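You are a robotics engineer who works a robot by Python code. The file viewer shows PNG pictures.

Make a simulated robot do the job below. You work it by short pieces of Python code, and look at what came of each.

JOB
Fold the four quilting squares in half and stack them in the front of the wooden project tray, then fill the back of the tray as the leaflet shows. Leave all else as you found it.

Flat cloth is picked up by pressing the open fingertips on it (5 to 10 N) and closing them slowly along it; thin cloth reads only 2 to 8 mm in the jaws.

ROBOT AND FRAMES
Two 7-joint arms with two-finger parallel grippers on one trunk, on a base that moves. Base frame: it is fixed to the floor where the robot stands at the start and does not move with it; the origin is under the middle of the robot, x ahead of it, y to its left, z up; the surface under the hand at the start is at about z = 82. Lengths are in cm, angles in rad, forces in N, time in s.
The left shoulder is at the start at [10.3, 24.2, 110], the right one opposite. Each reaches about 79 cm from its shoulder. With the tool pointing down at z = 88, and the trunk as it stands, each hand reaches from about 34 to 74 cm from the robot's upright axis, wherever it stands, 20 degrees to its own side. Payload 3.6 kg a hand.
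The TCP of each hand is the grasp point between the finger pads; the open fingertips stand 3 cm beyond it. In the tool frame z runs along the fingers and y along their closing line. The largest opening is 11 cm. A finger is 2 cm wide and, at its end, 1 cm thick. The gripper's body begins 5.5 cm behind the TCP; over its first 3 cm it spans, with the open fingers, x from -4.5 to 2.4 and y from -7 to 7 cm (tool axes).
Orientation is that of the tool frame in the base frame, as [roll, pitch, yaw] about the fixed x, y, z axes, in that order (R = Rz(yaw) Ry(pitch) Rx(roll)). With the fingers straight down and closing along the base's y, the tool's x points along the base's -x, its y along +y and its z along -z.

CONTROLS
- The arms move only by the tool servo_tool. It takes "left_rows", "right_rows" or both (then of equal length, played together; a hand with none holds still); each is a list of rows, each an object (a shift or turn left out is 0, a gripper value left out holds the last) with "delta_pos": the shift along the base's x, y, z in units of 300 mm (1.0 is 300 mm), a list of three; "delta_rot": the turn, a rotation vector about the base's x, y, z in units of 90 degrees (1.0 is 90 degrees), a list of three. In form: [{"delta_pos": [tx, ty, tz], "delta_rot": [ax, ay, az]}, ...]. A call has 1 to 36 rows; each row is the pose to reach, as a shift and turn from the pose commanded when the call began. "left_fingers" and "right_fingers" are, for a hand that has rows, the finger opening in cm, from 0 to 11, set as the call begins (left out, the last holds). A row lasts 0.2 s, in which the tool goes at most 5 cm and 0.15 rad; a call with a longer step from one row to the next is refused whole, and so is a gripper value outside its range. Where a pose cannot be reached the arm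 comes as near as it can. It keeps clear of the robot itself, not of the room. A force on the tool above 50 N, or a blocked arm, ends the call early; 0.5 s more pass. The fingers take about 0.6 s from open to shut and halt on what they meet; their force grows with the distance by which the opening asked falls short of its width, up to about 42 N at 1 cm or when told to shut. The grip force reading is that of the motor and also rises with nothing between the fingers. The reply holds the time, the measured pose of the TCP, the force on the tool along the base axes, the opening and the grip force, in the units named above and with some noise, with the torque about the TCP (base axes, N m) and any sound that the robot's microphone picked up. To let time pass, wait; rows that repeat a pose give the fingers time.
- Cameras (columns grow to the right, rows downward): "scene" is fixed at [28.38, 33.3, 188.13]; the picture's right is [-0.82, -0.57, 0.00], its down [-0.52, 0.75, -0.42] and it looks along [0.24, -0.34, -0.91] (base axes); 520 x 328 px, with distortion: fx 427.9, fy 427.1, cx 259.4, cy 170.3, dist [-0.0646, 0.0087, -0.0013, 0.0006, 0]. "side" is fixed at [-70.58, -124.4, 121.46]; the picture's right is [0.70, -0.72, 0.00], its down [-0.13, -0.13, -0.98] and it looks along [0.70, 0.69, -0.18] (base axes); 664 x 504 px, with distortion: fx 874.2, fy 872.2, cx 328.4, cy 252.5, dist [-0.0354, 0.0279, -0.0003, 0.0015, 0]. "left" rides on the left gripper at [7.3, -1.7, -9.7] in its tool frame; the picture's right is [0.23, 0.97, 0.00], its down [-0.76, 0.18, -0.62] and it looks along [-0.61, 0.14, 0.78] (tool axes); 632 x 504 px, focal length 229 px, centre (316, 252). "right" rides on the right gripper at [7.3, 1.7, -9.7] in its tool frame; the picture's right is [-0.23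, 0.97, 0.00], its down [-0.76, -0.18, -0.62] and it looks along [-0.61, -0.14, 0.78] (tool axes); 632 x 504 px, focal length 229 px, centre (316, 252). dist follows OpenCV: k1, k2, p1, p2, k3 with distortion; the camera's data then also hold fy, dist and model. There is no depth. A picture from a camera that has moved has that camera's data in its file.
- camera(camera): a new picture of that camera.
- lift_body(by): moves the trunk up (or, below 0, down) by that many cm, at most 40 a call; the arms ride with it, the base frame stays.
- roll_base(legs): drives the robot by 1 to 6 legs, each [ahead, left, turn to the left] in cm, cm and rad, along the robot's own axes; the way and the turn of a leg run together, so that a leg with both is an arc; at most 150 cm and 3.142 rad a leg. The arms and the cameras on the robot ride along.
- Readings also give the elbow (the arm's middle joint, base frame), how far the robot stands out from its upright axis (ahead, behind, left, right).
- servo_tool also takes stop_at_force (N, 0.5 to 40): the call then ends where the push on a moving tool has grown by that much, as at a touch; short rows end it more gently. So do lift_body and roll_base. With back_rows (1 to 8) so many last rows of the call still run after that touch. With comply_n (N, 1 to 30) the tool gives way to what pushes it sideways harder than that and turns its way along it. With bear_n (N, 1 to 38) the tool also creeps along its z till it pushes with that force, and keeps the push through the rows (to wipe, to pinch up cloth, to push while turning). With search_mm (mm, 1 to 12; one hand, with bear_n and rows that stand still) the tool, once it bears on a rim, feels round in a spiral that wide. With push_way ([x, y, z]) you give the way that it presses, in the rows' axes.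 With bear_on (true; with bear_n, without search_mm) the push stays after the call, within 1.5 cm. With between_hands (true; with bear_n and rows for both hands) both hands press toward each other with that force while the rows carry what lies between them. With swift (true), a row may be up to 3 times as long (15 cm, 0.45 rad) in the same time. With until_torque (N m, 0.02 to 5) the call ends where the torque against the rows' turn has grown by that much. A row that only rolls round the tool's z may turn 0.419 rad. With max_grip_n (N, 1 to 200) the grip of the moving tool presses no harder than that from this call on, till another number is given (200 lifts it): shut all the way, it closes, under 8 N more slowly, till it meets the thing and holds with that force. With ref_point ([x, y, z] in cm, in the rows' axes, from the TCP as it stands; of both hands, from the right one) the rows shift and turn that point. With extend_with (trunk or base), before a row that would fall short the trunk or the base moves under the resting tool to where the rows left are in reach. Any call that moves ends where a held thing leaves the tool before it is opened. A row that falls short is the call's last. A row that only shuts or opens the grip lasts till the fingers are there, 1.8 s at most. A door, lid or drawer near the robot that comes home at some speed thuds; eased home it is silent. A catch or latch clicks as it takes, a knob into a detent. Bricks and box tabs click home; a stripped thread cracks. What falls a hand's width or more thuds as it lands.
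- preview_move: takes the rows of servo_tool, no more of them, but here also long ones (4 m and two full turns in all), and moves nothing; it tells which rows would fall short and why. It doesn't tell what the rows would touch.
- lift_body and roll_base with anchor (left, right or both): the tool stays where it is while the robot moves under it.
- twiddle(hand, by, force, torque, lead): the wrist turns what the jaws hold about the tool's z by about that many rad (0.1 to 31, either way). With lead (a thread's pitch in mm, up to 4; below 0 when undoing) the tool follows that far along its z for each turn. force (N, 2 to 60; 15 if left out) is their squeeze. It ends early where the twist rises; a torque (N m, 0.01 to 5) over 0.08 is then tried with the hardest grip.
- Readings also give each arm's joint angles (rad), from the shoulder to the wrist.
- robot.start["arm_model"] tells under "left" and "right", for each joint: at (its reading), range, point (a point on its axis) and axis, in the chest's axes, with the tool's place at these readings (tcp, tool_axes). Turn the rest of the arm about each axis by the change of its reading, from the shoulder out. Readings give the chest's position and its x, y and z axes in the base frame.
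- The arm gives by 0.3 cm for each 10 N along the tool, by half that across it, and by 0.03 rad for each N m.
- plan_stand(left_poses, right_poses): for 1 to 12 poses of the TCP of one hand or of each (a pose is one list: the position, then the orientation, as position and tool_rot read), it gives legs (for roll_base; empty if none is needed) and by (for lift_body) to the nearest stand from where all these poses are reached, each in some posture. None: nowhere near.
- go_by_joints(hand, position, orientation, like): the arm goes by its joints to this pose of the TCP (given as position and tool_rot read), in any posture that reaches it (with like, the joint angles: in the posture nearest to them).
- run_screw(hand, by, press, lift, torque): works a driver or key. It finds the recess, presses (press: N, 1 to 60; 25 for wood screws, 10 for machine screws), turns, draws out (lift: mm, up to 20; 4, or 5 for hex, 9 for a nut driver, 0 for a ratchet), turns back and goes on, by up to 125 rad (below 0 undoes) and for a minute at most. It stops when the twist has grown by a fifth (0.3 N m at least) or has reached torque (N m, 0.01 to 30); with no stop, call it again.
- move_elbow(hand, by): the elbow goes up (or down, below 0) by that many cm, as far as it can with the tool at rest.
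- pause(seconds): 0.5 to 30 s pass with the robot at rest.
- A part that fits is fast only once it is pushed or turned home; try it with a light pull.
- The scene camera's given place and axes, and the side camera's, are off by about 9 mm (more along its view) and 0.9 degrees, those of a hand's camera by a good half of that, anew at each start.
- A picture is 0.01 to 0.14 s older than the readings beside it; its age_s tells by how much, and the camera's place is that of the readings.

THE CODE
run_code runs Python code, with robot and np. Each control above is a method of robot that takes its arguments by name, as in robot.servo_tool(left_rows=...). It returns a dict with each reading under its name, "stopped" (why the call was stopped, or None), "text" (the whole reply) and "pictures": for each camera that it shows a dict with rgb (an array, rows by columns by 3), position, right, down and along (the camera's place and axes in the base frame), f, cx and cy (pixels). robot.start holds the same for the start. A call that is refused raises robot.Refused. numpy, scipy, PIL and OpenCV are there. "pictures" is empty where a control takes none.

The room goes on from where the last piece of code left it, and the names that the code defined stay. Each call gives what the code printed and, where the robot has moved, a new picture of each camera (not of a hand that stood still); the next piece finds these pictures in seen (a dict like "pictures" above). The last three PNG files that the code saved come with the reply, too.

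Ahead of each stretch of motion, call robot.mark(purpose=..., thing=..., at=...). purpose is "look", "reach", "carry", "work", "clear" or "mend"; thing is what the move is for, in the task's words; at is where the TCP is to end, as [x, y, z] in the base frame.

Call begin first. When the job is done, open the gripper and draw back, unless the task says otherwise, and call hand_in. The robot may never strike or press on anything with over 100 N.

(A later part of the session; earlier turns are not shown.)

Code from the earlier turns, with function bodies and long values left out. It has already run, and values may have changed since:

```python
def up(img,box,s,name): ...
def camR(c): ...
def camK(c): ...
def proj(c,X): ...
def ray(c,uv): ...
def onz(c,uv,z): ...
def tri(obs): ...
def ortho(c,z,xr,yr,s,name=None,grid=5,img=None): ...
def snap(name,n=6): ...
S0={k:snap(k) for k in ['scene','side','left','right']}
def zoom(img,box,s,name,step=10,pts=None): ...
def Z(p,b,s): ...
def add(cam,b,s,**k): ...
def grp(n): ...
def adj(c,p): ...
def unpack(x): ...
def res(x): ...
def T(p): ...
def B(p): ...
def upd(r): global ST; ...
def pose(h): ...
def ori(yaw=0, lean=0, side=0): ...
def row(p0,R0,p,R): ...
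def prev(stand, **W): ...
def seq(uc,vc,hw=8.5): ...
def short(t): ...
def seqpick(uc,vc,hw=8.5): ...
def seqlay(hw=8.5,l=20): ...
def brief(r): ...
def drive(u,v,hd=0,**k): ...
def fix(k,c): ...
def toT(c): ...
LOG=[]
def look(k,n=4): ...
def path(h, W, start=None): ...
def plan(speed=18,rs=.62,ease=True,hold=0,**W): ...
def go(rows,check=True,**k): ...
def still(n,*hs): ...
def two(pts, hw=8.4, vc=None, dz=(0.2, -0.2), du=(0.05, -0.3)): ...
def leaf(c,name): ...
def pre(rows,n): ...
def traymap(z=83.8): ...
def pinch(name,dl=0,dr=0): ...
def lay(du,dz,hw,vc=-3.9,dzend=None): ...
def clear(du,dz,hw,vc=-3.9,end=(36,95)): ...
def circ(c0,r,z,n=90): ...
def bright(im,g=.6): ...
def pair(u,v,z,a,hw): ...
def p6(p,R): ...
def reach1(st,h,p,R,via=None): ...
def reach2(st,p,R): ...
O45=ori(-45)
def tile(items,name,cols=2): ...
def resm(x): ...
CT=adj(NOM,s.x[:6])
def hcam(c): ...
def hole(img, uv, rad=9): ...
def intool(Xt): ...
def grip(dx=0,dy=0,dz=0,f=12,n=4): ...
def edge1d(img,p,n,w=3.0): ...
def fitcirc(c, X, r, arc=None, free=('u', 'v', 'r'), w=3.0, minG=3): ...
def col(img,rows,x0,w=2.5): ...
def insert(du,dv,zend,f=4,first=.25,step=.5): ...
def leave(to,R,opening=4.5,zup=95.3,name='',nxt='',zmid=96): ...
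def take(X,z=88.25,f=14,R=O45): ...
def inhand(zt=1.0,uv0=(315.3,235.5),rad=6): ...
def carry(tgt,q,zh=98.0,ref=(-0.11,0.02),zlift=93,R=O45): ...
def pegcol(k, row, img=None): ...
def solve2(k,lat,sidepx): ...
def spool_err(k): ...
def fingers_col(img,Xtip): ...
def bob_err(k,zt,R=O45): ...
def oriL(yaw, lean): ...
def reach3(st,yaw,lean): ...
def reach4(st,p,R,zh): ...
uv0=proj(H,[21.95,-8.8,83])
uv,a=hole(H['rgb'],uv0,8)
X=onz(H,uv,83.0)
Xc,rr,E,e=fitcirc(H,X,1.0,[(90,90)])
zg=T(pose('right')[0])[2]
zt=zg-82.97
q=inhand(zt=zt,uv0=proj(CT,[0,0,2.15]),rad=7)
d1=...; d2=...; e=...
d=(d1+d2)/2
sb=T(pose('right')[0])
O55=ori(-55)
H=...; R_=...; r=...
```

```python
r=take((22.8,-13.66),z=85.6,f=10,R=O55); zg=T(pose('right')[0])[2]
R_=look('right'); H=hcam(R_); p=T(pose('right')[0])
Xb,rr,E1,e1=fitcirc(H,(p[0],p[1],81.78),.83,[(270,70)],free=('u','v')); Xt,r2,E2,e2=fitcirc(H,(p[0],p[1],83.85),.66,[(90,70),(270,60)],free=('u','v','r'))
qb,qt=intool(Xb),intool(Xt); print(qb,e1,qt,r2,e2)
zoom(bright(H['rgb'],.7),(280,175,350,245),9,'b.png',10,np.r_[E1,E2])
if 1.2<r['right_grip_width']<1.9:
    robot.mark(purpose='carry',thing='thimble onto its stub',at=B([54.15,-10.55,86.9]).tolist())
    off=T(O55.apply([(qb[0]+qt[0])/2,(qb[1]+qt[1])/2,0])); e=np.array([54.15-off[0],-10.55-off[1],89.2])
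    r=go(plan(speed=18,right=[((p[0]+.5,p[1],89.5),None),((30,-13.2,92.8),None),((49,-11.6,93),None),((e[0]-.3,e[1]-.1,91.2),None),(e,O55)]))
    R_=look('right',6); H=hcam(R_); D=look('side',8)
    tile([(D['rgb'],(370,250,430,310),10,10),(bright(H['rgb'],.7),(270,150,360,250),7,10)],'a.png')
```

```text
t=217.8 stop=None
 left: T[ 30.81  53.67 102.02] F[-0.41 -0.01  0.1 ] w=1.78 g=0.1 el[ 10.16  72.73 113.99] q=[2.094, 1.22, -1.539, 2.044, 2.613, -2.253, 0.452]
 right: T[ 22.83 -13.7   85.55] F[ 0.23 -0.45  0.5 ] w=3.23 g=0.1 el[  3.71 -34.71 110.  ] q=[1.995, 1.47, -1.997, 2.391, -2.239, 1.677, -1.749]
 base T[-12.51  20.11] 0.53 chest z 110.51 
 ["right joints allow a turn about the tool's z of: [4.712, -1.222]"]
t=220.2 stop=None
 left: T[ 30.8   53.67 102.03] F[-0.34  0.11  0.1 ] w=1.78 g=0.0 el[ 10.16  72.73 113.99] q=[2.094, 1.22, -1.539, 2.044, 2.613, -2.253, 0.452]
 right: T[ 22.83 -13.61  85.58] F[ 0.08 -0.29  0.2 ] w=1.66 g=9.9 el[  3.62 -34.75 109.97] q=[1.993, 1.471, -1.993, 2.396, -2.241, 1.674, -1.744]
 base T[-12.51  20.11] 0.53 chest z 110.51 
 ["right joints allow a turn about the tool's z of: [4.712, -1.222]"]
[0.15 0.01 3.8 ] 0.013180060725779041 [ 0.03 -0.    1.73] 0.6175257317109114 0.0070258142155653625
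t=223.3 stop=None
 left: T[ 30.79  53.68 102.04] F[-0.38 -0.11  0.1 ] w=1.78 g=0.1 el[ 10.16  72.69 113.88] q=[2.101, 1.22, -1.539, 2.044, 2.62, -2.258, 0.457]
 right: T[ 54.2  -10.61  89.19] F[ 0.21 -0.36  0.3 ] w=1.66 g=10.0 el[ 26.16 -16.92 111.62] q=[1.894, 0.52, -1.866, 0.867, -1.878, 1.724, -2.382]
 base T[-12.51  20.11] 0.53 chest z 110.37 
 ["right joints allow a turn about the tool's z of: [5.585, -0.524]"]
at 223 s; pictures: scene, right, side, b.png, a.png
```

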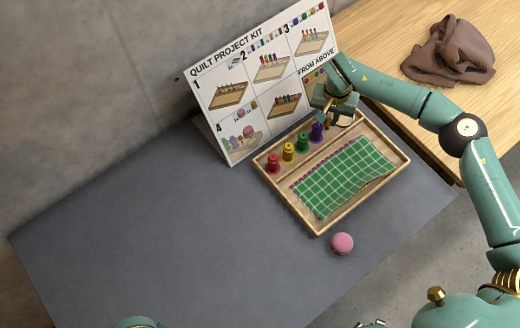

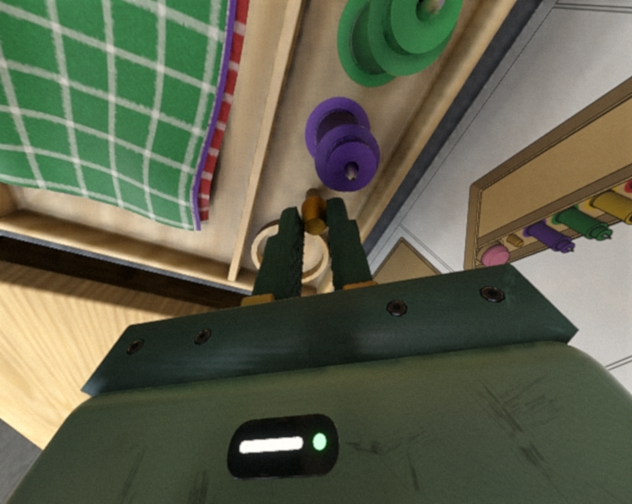

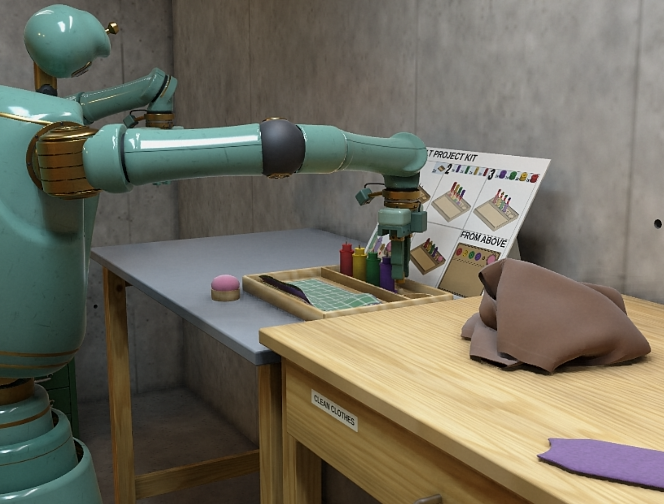

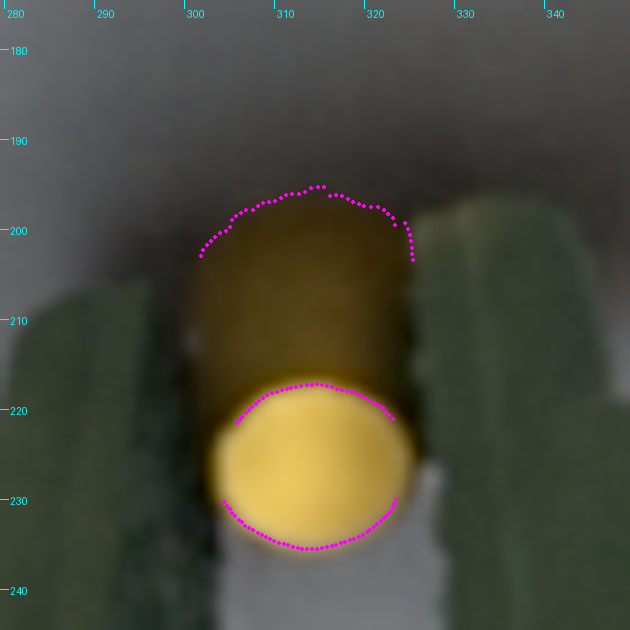

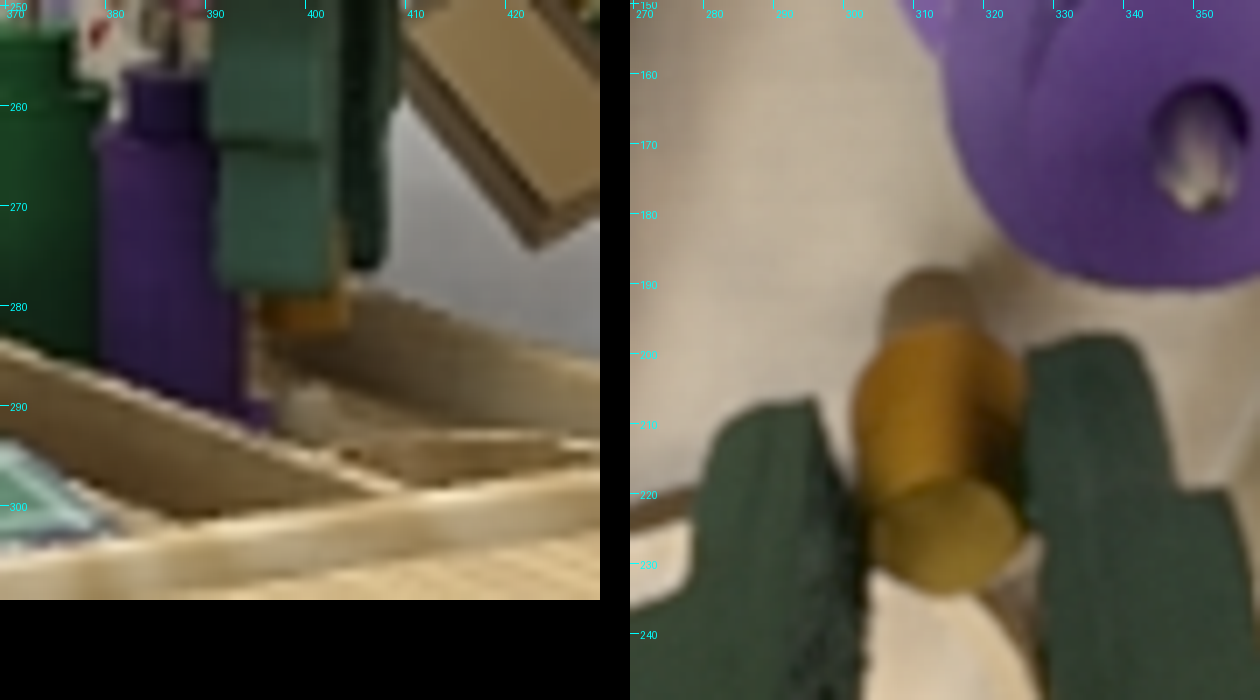

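```python
p=T(pose('right')[0])
Xb,rr,E1,e1=fitcirc(H,(p[0],p[1],p[2]-3.8),.83,[(270,95)],free=('u','v')); print('thimble foot',Xb,e1,intool(Xb))
Xs,r2,E2,e2=fitcirc(H,onz(H,(312.3,194.5),83.1),.53,[(270,95)],free=('u','v'),minG=1); print('stub foot',Xs,e2)
a,b=col(D['rgb'],(280,282),395,1.5),col(D['rgb'],(280,282),404.3,1.5); print('thimble side',a,b,(a+b)/2)
for im in(LOG[1]['rgb'],S0['side']['rgb']):
    a2,b2=col(im,(289,291),397.1,1.5),col(im,(289,291),403,1.5); print('stub side',a2,b2,(a2+b2)/2)
tile([(LOG[1]['rgb'],(385,272,415,302),18,2),(bright(H['rgb'],.7),(285,175,345,240),9,10,np.r_[E1,E2])],'a.png')
d=solve2('T',(Xs-Xb)[:2],(a2+b2)/2+.13-(a+b)/2); print((Xs-Xb)[:2],d)
```

```text
thimble foot [ 54.1  -10.48  85.39] 0.019164139261057422 [0.17 0.01 3.8 ]
stub foot [ 54.04 -10.67  83.1 ] 0.00709479762870957
thimble side 395.53970757484774 404.398839264193 399.9692734195204
stub side 396.67837294330764 403.1460938044427 399.9122333738752
stub side 396.7660859301409 403.1008867340443 399.93348633209257
[-0.06 -0.19] [-0.07 -0.14]
at 223 s; pictures: a.png
```

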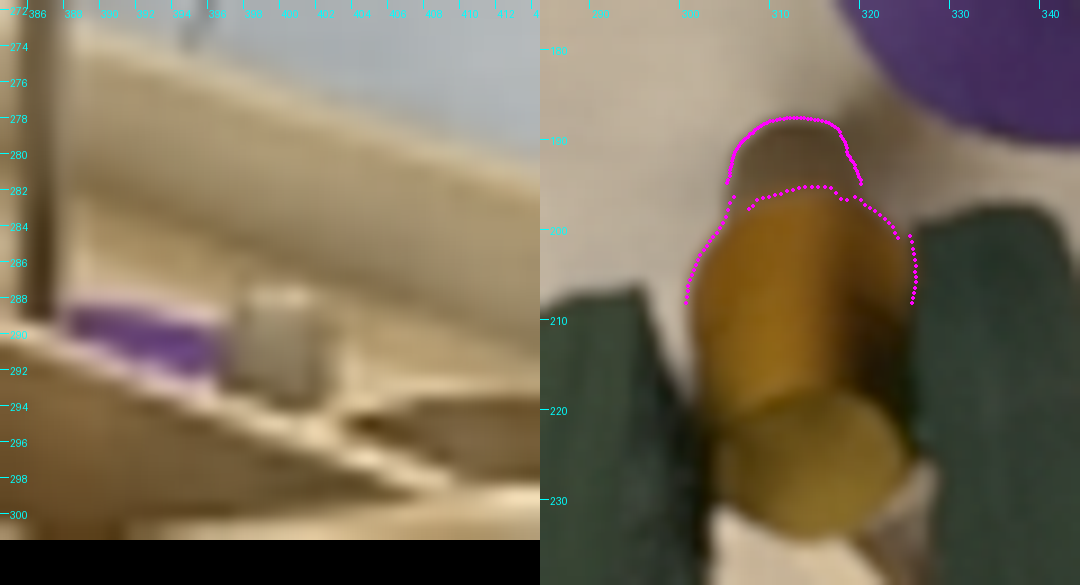

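```python
r=insert(d[0],d[1],86.52,f=3,step=.35); sb=T(pose('right')[0])
D=look('side'); R_=look('right'); Hring=hcam(R_)
tile([(D['rgb'],(370,250,430,310),10,10),(bright(R_['rgb'],.7),(270,150,360,250),7,10)],'a.png')
```

```text
t=225.5 stop=None
 left: T[ 30.8   53.68 102.03] F[-0.41 -0.01  0.1 ] w=1.78 g=0.1 el[ 10.16  72.69 113.88] q=[2.101, 1.22, -1.539, 2.044, 2.62, -2.258, 0.457]
 right: T[ 54.09 -10.76  86.57] F[-0.41 -0.74  2.  ] w=1.66 g=10.1 el[ 26.2  -17.04 110.22] q=[1.843, 0.522, -1.857, 0.862, -1.878, 1.67, -2.36]
 base T[-12.51  20.11] 0.53 chest z 110.37 
 ["right joints allow a turn about the tool's z of: [5.585, -0.524]"]
at 226 s; pictures: scene, right, side, a.png
```

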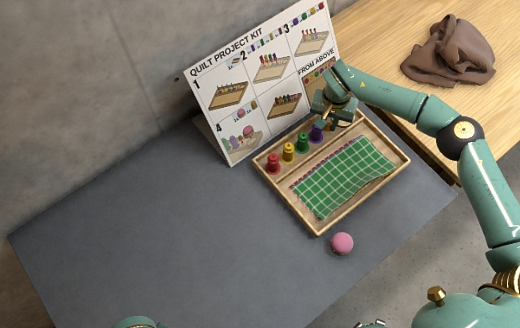

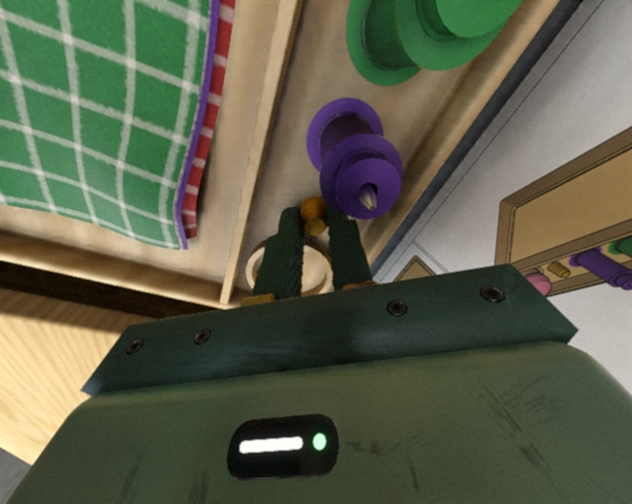

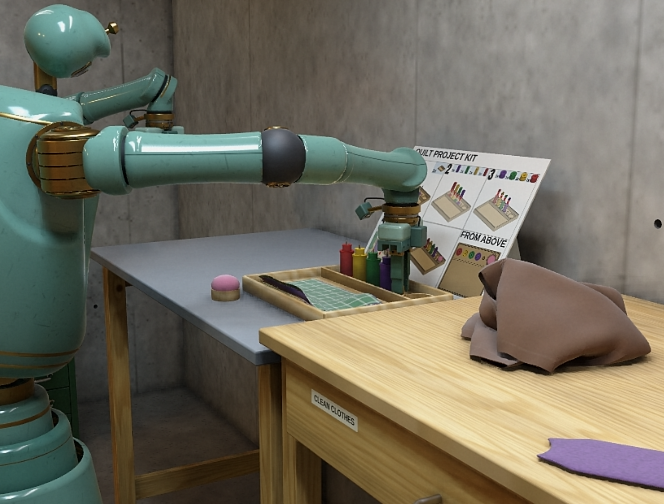

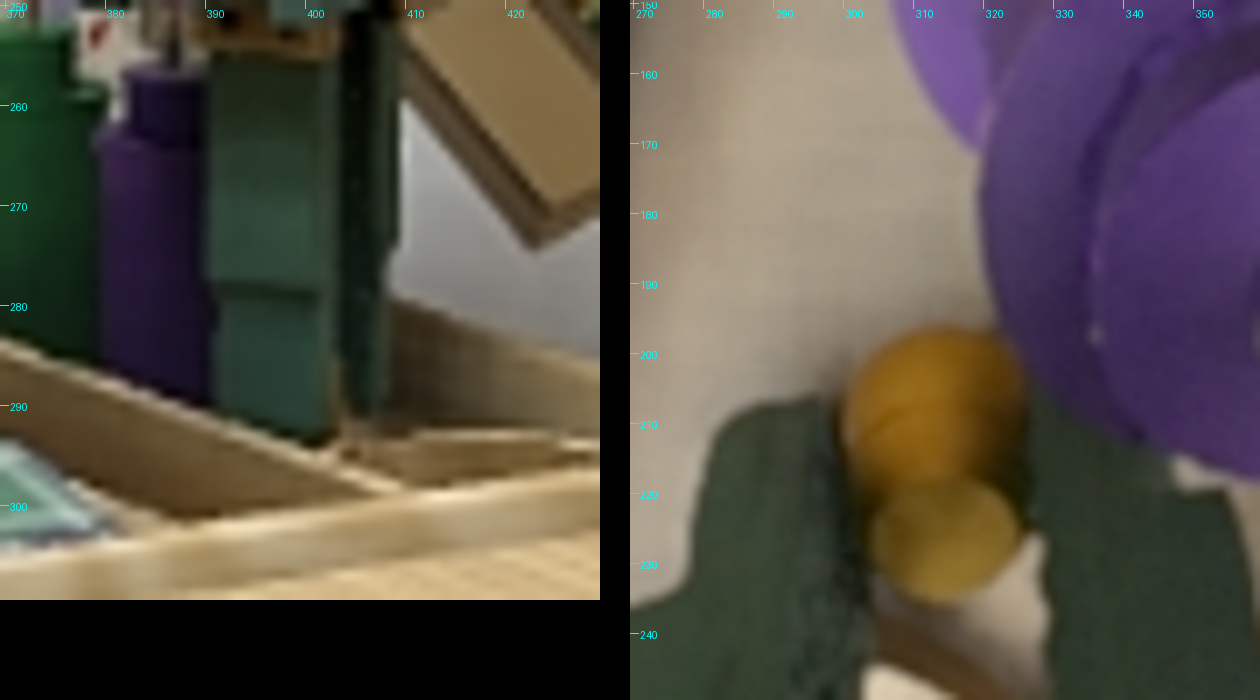

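```python
p=T(pose('right')[0])
robot.mark(purpose='clear',thing='thimble',at=B([p[0],p[1],93]).tolist())
r=go(pre(plan(speed=14,right=[((p[0],p[1],93),None)]),2),right_fingers=2.4)
Hup=hcam(look('right',6))
robot.mark(purpose='reach',thing='pincushion',at=B([27.5,8.5,86.6]).tolist())
r=go(plan(speed=22,right=[((47,-9,94.5),None),((33,4,93.5),ori(-48)),((27.5,8.5,91),O45)]),right_fingers=7.0)
R_=look('right',6); H=hcam(R_); D=look('side',6)
Xb,rb,E1,e1=fitcirc(H,(27.5,8.5,81.8),2.63,[(270,85)],free=('u','v','r'),w=7); print('cushion foot',Xb,rb,e1)
Xd,rd,E2,e2=fitcirc(H,(Xb[0],Xb[1],84.1),2.6,[(0,25),(180,25)],free=('u','v'),w=4); print('dome',Xd,e2)
c=hcam(LOG[12]); Xp,rp,E3,e3=fitcirc(c,(53.9,-6.1,83.1),2.03,[(180,130)],w=6); print('purple disc',Xp,rp,e3)
Xr,rr,E4,e4=fitcirc(c,(Xp[0],Xp[1]-9.7,84.1),3.25,[(90,100)],w=2.5); print('ring outer',Xr,rr,e4)
Xi,ri,E5,e5=fitcirc(c,Xr,2.85,[(90,100)],w=1.5); print('ring inner',Xi,ri,e5)
tile([(bright(H['rgb'],.7),(255,130,375,260),5,10,np.r_[E1,E2]),(bright(c['rgb'],.9),(345,100,445,225),6,10,np.r_[E4,E5])],'a.png')
```

```text
t=227.5 stop=None
 left: T[ 30.81  53.69 102.01] F[-0.38 -0.11  0.2 ] w=1.78 g=0.0 el[ 10.16  72.69 113.88] q=[2.101, 1.22, -1.539, 2.044, 2.62, -2.258, 0.457]
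 right: T[ 54.16 -10.73  92.97] F[-0.08 -0.44  0.2 ] w=2.37 g=0.1 el[ 25.9  -17.01 113.71] q=[1.969, 0.522, -1.887, 0.869, -1.876, 1.799, -2.429]
 base T[-12.51  20.11] 0.53 chest z 110.37 
 ["right joints allow a turn about the tool's z of: [5.76, -0.524]"]
t=230.0 stop=None
 left: T[ 30.81  53.66 102.03] F[-0.44  0.08  0.1 ] w=1.78 g=0.0 el[ 10.16  72.69 113.88] q=[2.101, 1.22, -1.539, 2.044, 2.62, -2.258, 0.457]
 right: T[27.45  8.44 91.06] F[ 0.08 -0.29  0.4 ] w=7.03 g=0.1 el[ 24.23 -20.22 113.8 ] q=[1.967, 0.641, -1.738, 2.217, -2.04, 1.723, -1.314]
 base T[-12.51  20.11] 0.53 chest z 110.37 
 ["right joints allow a turn about the tool's z of: [4.887, -1.745]"]
cushion foot [27.6   8.47 81.8 ] 2.7148751884011153 0.010100187152739526
dome [27.44  8.69 84.1 ] 0.04817528752034894
purple disc [53.91 -6.48 83.1 ] 2.0264206222921355 0.0033136486979403745
ring outer [ 53.9  -16.28  84.1 ] 3.213080853117295 0.010870361619542468
ring inner [ 53.88 -16.19  84.1 ] 2.7932114810813657 0.007930742404034685
at 230 s; pictures: scene, right, side, a.png
```

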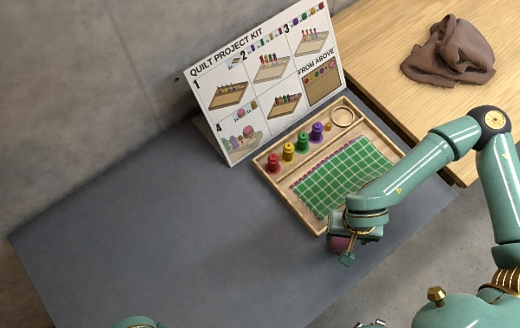

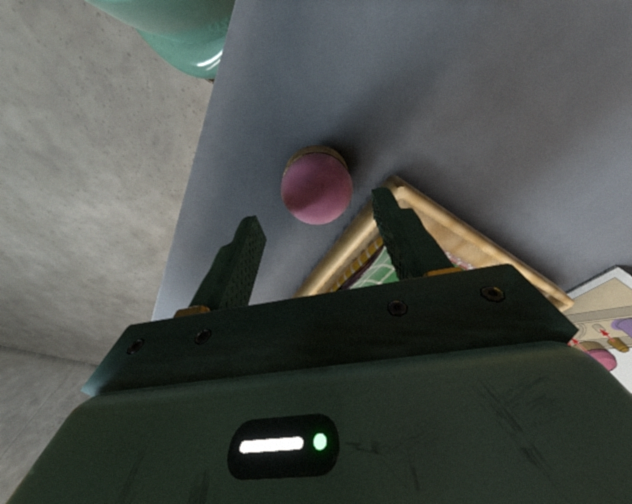

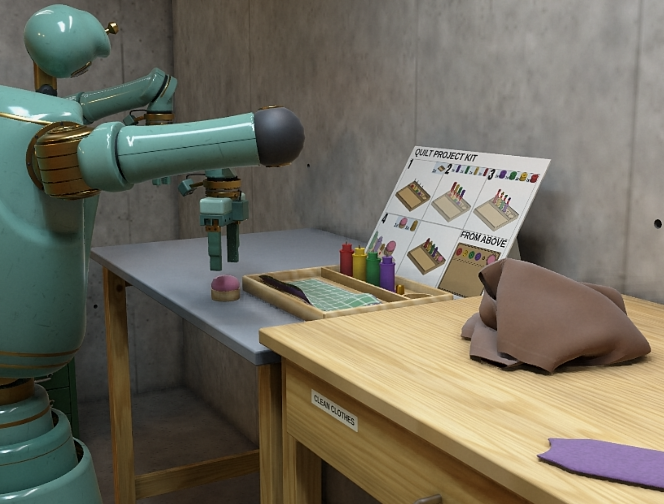

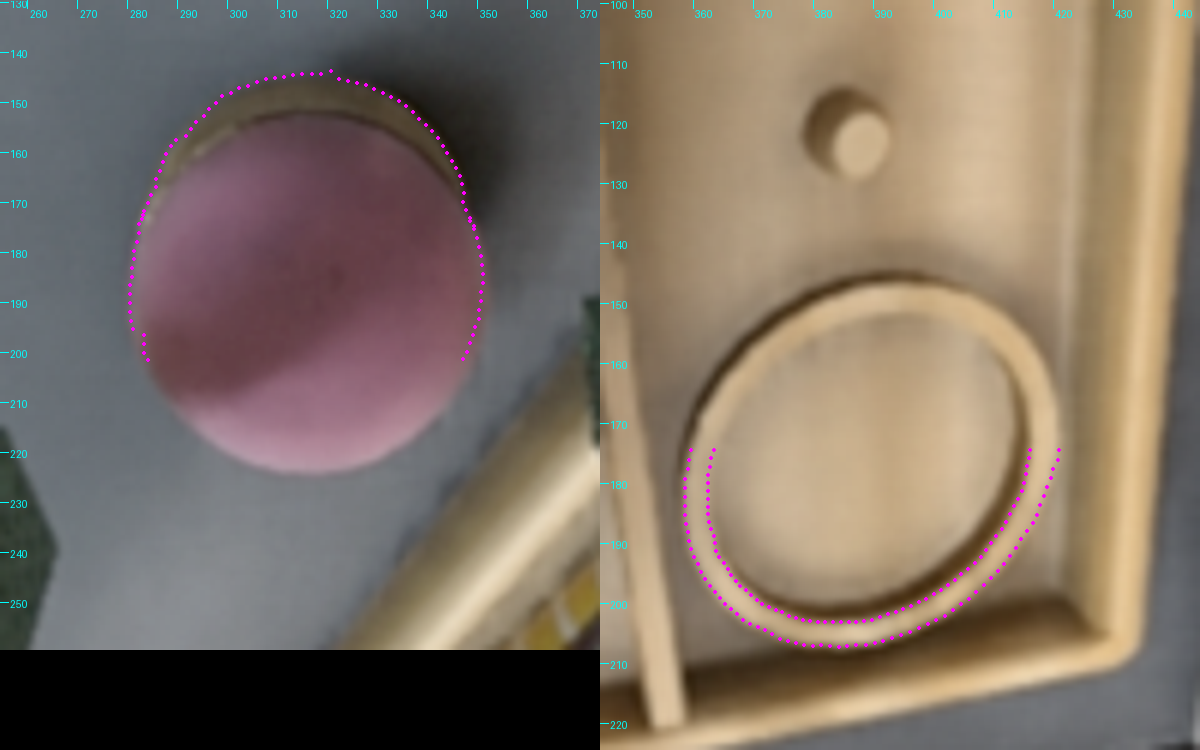

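```python
r=take((27.48,8.52),z=86.35,f=12); p=T(pose('right')[0])
R_=look('right',6); H=hcam(R_)
Xb,rb,E1,e1=fitcirc(H,(27.5,8.5,81.8),2.6,[(270,70)],free=('u','v'),w=4); qc=intool(Xb); print('cushion foot',Xb,e1,qc)
zoom(bright(H['rgb'],.7),(250,150,380,280),5,'b.png',10,E1)
if 4.6<r['right_grip_width']<5.5:
    robot.mark(purpose='carry',thing='pincushion into the ring',at=B([54.1,-16.1,87.4]).tolist())
    off=T(O45.apply([qc[0],0,0])); e=np.array([54.08-off[0],-16.15-off[1],90.6])
    r=go(plan(speed=18,right=[((p[0],p[1],91.5),None),((32,3.5,94.3),None),((48,-14.6,94.3),None),((e[0]-.3,e[1],92.3),None),(e,O45)]))
    R_=look('right',6); H=hcam(R_); D=look('side',8)
    tile([(D['rgb'],(380,245,455,315),9,10),(bright(H['rgb'],.7),(250,130,380,270),5,10)],'a.png')
```

```text
t=231.3 stop=None
 left: T[ 30.8   53.69 102.02] F[-0.41 -0.01  0.1 ] w=1.78 g=0.0 el[ 10.16  72.69 113.88] q=[2.101, 1.22, -1.539, 2.044, 2.62, -2.258, 0.457]
 right: T[27.5   8.61 86.29] F[ 0.08 -0.29  0.4 ] w=7.03 g=0.0 el[ 24.87 -19.6  111.08] q=[1.873, 0.616, -1.808, 2.19, -2.136, 1.653, -1.274]
 base T[-12.51  20.11] 0.53 chest z 110.37 
 ["right joints allow a turn about the tool's z of: [4.712, -1.92]"]
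t=233.7 stop=None
 left: T[ 30.8   53.68 102.02] F[-0.47  0.18  0.  ] w=1.78 g=0.1 el[ 10.16  72.69 113.88] q=[2.101, 1.22, -1.539, 2.044, 2.62, -2.258, 0.457]
 right: T[27.52  8.54 86.31] F[ 0.03 -0.1   0.5 ] w=5.29 g=11.6 el[ 24.8  -19.74 111.11] q=[1.873, 0.621, -1.806, 2.192, -2.136, 1.649, -1.274]
 base T[-12.51  20.11] 0.53 chest z 110.37 
 ["right joints allow a turn about the tool's z of: [4.712, -1.92]"]
cushion foot [27.47  8.65 81.8 ] 0.012063187417955978 [0.11 0.05 4.51]
t=237.1 stop=None
 left: T[ 30.81  53.67 102.03] F[-0.54  0.05  0.  ] w=1.78 g=0.1 el[ 10.16  72.69 113.88] q=[2.101, 1.22, -1.539, 2.044, 2.62, -2.258, 0.457]
 right: T[ 54.11 -16.24  90.55] F[-0.34  0.11  0.  ] w=5.29 g=11.4 el[ 25.34 -18.64 112.3 ] q=[1.925, 0.578, -1.908, 0.785, -1.843, 1.745, -2.712]
 base T[-12.51  20.11] 0.53 chest z 110.37 
 ["right joints allow a turn about the tool's z of: [5.76, -0.175]"]
at 237 s; pictures: scene, right, side, b.png, a.png
```

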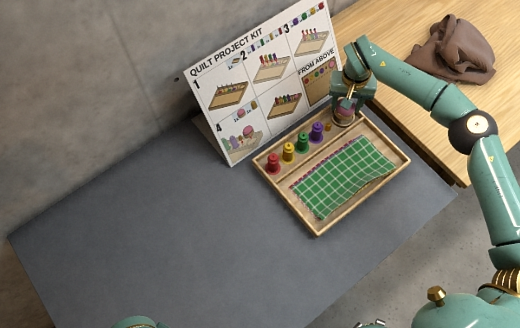

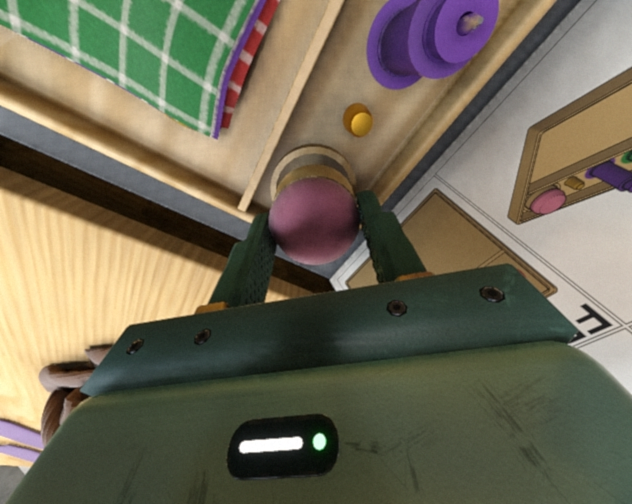

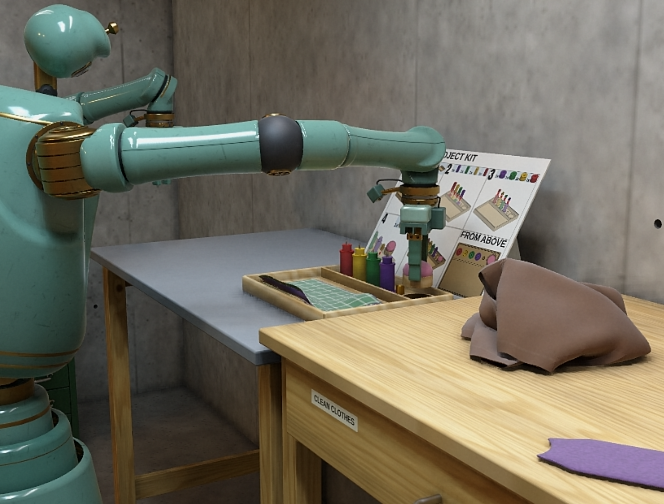

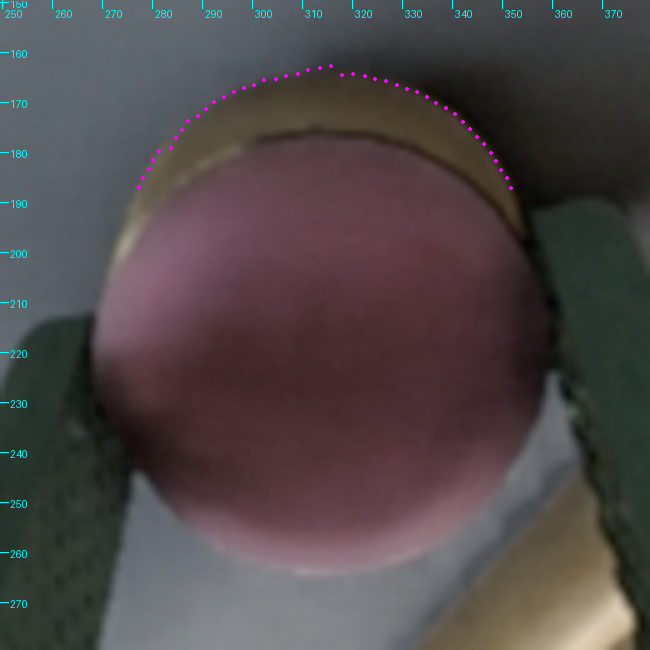

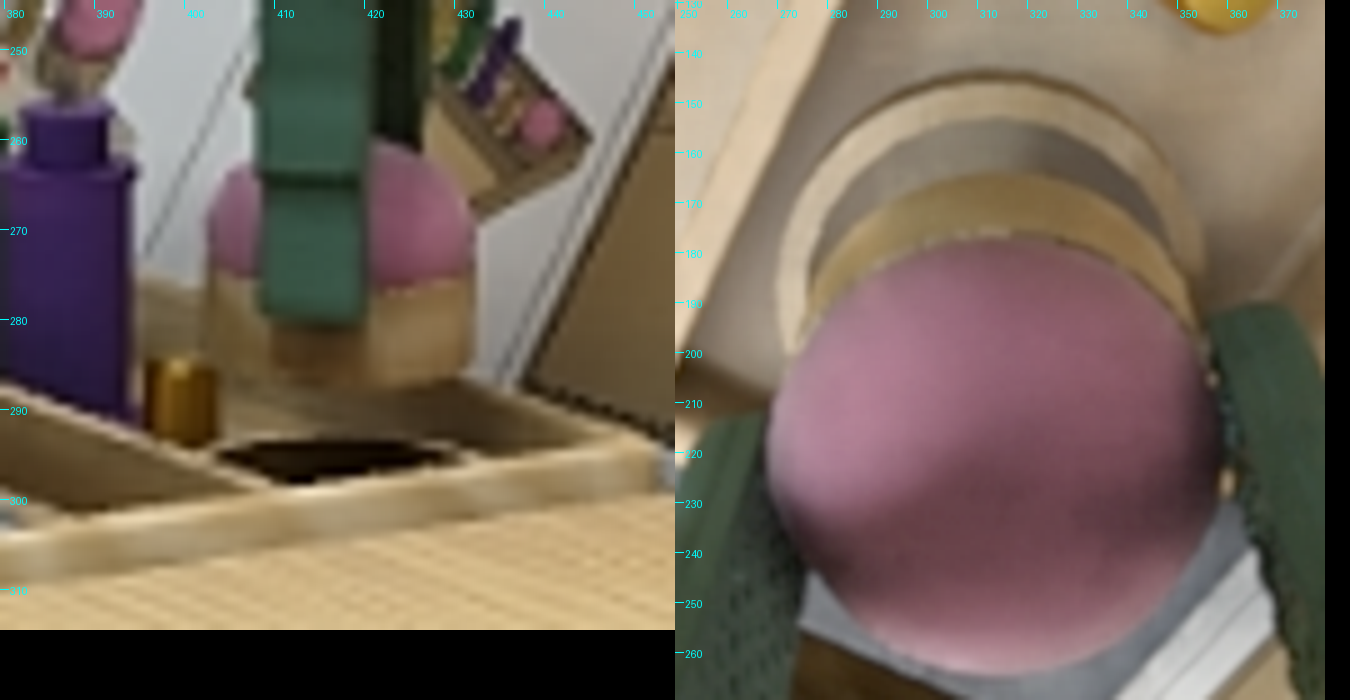

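```python
p=T(pose('right')[0])
Xb,rb,E1,e1=fitcirc(H,(p[0]-.07,p[1]+.1,p[2]-4.55),2.66,[(270,68)],free=('u','v'),w=3); print('cushion foot',Xb,e1)
for zr in(83.8,84.1):
    Xi,ri,E2,e2=fitcirc(H,(54.0,-16.2,zr),2.82,[(262,62)],free=('u','v'),w=2.5); print('ring inner',Xi,e2)
    Xo,ro,E3,e3=fitcirc(H,Xi,3.22,[(205,35)],free=('u','v'),w=2); print('  outer',Xo,e3)
# ring from the unobstructed views, relative to the purple disc
for i in(12,15,20,23,28):
    c=hcam(LOG[i]); Xp=fitcirc(c,(53.9,-6.2,83.1),2.03,[(150,100)],free=('u','v'),w=7)[0]
    Xr,rr,_,e4=fitcirc(c,(Xp[0],Xp[1]-9.8,83.9),2.82,None,w=2.5); print(i,Xr-Xp,rr,e4)
a,b=col(D['rgb'],(267,271),402.5,2),col(D['rgb'],(267,271),432,2); print('side cushion',a,b,(a+b)/2)
for dv in(9.7,9.8,9.9): print(dv,proj(D,[53.55,-6.0-dv,88.6]))
tile([(S0['side']['rgb'],(395,283,440,305),14,2),(bright(H['rgb'],.7),(255,130,375,215),6,10,np.r_[E1,E2,E3])],'a.png')
```

```text
cushion foot [ 54.06 -16.21  86.  ] 0.012168317242513993
ring inner [ 54.07 -16.39  83.8 ] 0.007101018063354836
  outer [ 54.04 -16.4   83.8 ] 0.006851244230137166
ring inner [ 54.04 -16.32  84.1 ] 0.009867232000163373
  outer [ 54.04 -16.28  84.1 ] 0.006580970876438386
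12 [ 0.02 -9.8   0.8 ] 2.820029749756088 0.01171829965945892
15 [ 0.1  -9.79  0.8 ] 2.8003775901791985 0.010387431410139314
20 [ 0.03 -9.83  0.8 ] 2.831225890990747 0.012567616276762505
23 [ 0.08 -9.8   0.8 ] 2.810743091630832 0.009534920349268061
28 [ 0.02 -9.81  0.8 ] 2.8313726085273423 0.010603692311847102
side cushion 402.3649175603434 433.1424320303795 417.75367479536146
9.7 [416.85 273.15]
9.8 [417.18 273.25]
9.9 [417.51 273.36]
at 237 s; pictures: a.png
```

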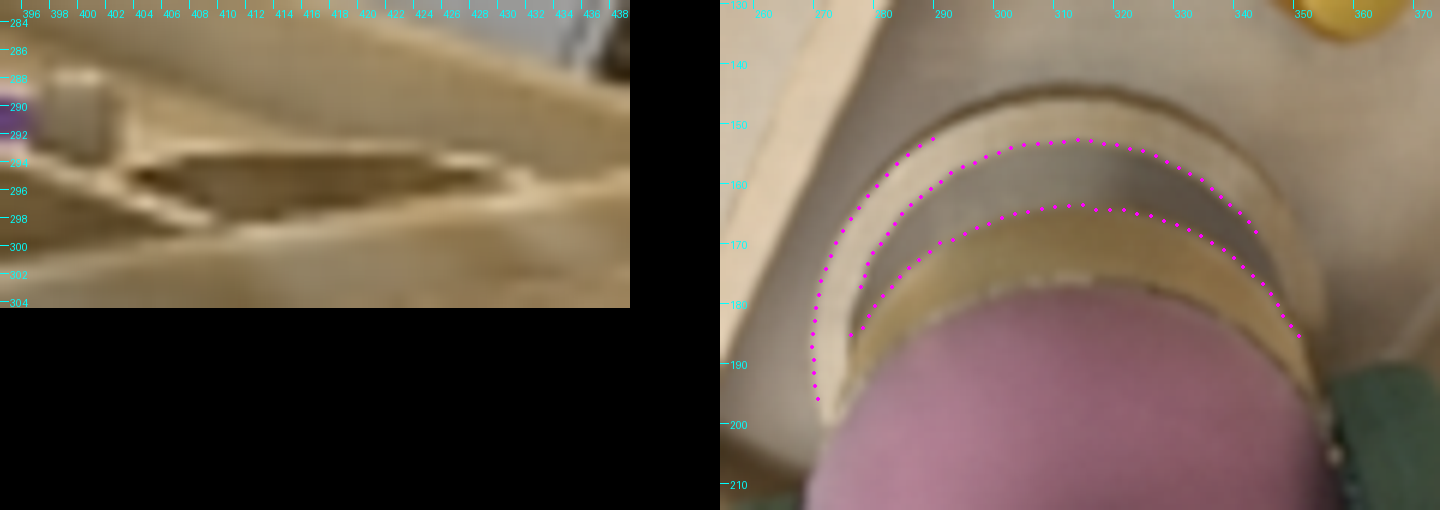

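```python
r=insert(-.05,-.08,87.2,f=3,step=.4); sb=T(pose('right')[0])
D=look('side'); R_=look('right')
tile([(D['rgb'],(380,245,455,315),9,10),(bright(R_['rgb'],.7),(250,130,380,270),5,10)],'a.png')
```

```text
t=239.9 stop=stopped in row 10 (right hand): the force on the tool changed by as much as was asked; the commanded pose now lies on the row's line, as far along as the tool got
 left: T[ 30.8   53.68 102.02] F[-0.4  0.3  0.1] w=1.78 g=0.1 el[ 10.16  72.69 113.88] q=[2.101, 1.22, -1.539, 2.044, 2.62, -2.258, 0.457]
 right: T[ 54.07 -16.3   87.34] F[-0.37 -0.52 -0.1 ] w=5.29 g=11.3 el[ 25.43 -18.62 110.52] q=[1.861, 0.578, -1.892, 0.777, -1.836, 1.679, -2.686]
 base T[-12.51  20.11] 0.53 chest z 110.36 
 ["right joints allow a turn about the tool's z of: [5.76, -0.349]", "stopped in row 10 (right hand): the force on the tool changed by as much as was asked; the commanded pose now lies on the row's line, as far along as the tool got"]
at 240 s; pictures: scene, right, side, a.png
```

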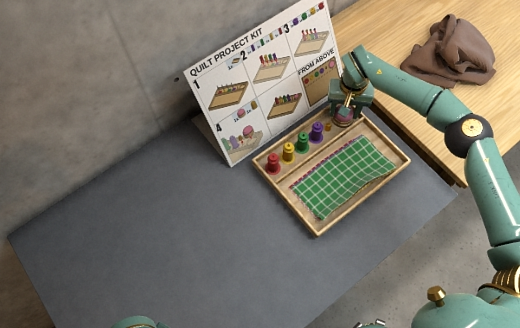

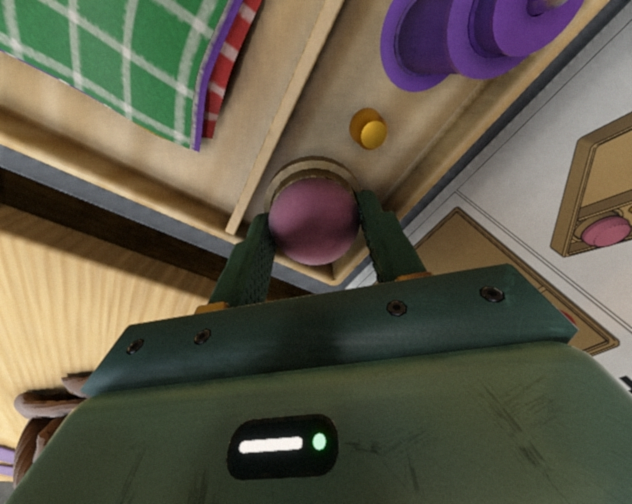

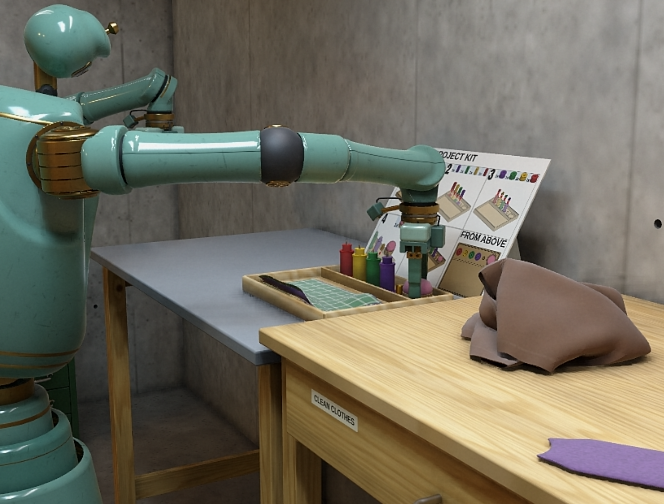

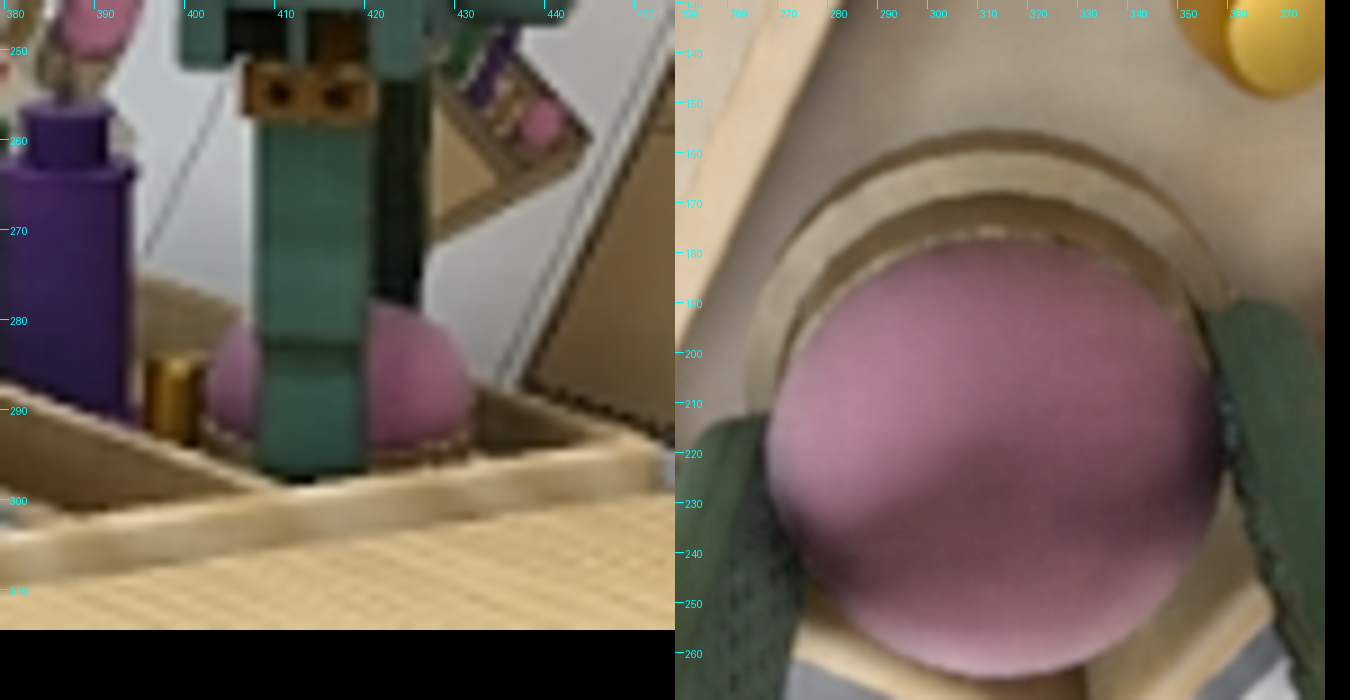

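```python
p=T(pose('right')[0])
robot.mark(purpose='clear',thing='pincushion and tray',at=B([30,-14,104]).tolist())
r=go(pre(plan(speed=12,right=[((p[0],p[1],94),None)]),2),right_fingers=5.8)
rows=plan(speed=20,right=[((49,-16,99),None),((30,-14,104),ori(-60))])
rows['left_rows']=[{'delta_pos':[0,0,0]}]*len(rows['right_rows'])
r=go(rows,right_fingers=11,left_fingers=11,max_grip_n=200)
S=look('scene',8); D=look('side',8); R_=look('right',6)
ortho(S,85,(25,66),(-26,20),24,'a.png',grid=0)
zoom(D['rgb'],(235,225,465,330),6,'b.png',0)
```

```text
t=242.0 stop=None
 left: T[ 30.82  53.68 102.01] F[-0.34  0.11  0.1 ] w=1.78 g=0.0 el[ 10.16  72.69 113.88] q=[2.101, 1.22, -1.539, 2.044, 2.62, -2.258, 0.457]
 right: T[ 54.07 -16.39  94.  ] F[ 0.03 -0.1   0.1 ] w=5.8 g=0.0 el[ 25.16 -18.48 114.08] q=[1.991, 0.574, -1.93, 0.777, -1.848, 1.819, -2.756]
 base T[-12.51  20.11] 0.53 chest z 110.36 
 ["right joints allow a turn about the tool's z of: [5.934, -0.175]"]
t=244.2 stop=None
 left: T[ 30.81  53.72 102.02] F[-0.51 -0.04  0.1 ] w=10.96 g=0.1 el[ 10.16  72.69 113.88] q=[2.101, 1.218, -1.541, 2.04, 2.623, -2.262, 0.456]
 right: T[ 30.03 -13.91 103.99] F[ 0.21 -0.36  0.6 ] w=10.96 g=0.1 el[  8.5  -32.53 117.21] q=[2.475, 1.236, -1.901, 2.051, -1.998, 2.164, -2.04]
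 base T[-12.51  20.11] 0.53 chest z 110.37 
 ["left joints allow a turn about the tool's z of: [3.84, -2.967]", "right joints allow a turn about the tool's z of: [5.411, -0.873]"]
at 244 s; pictures: scene, right, left, side, a.png, b.png
```

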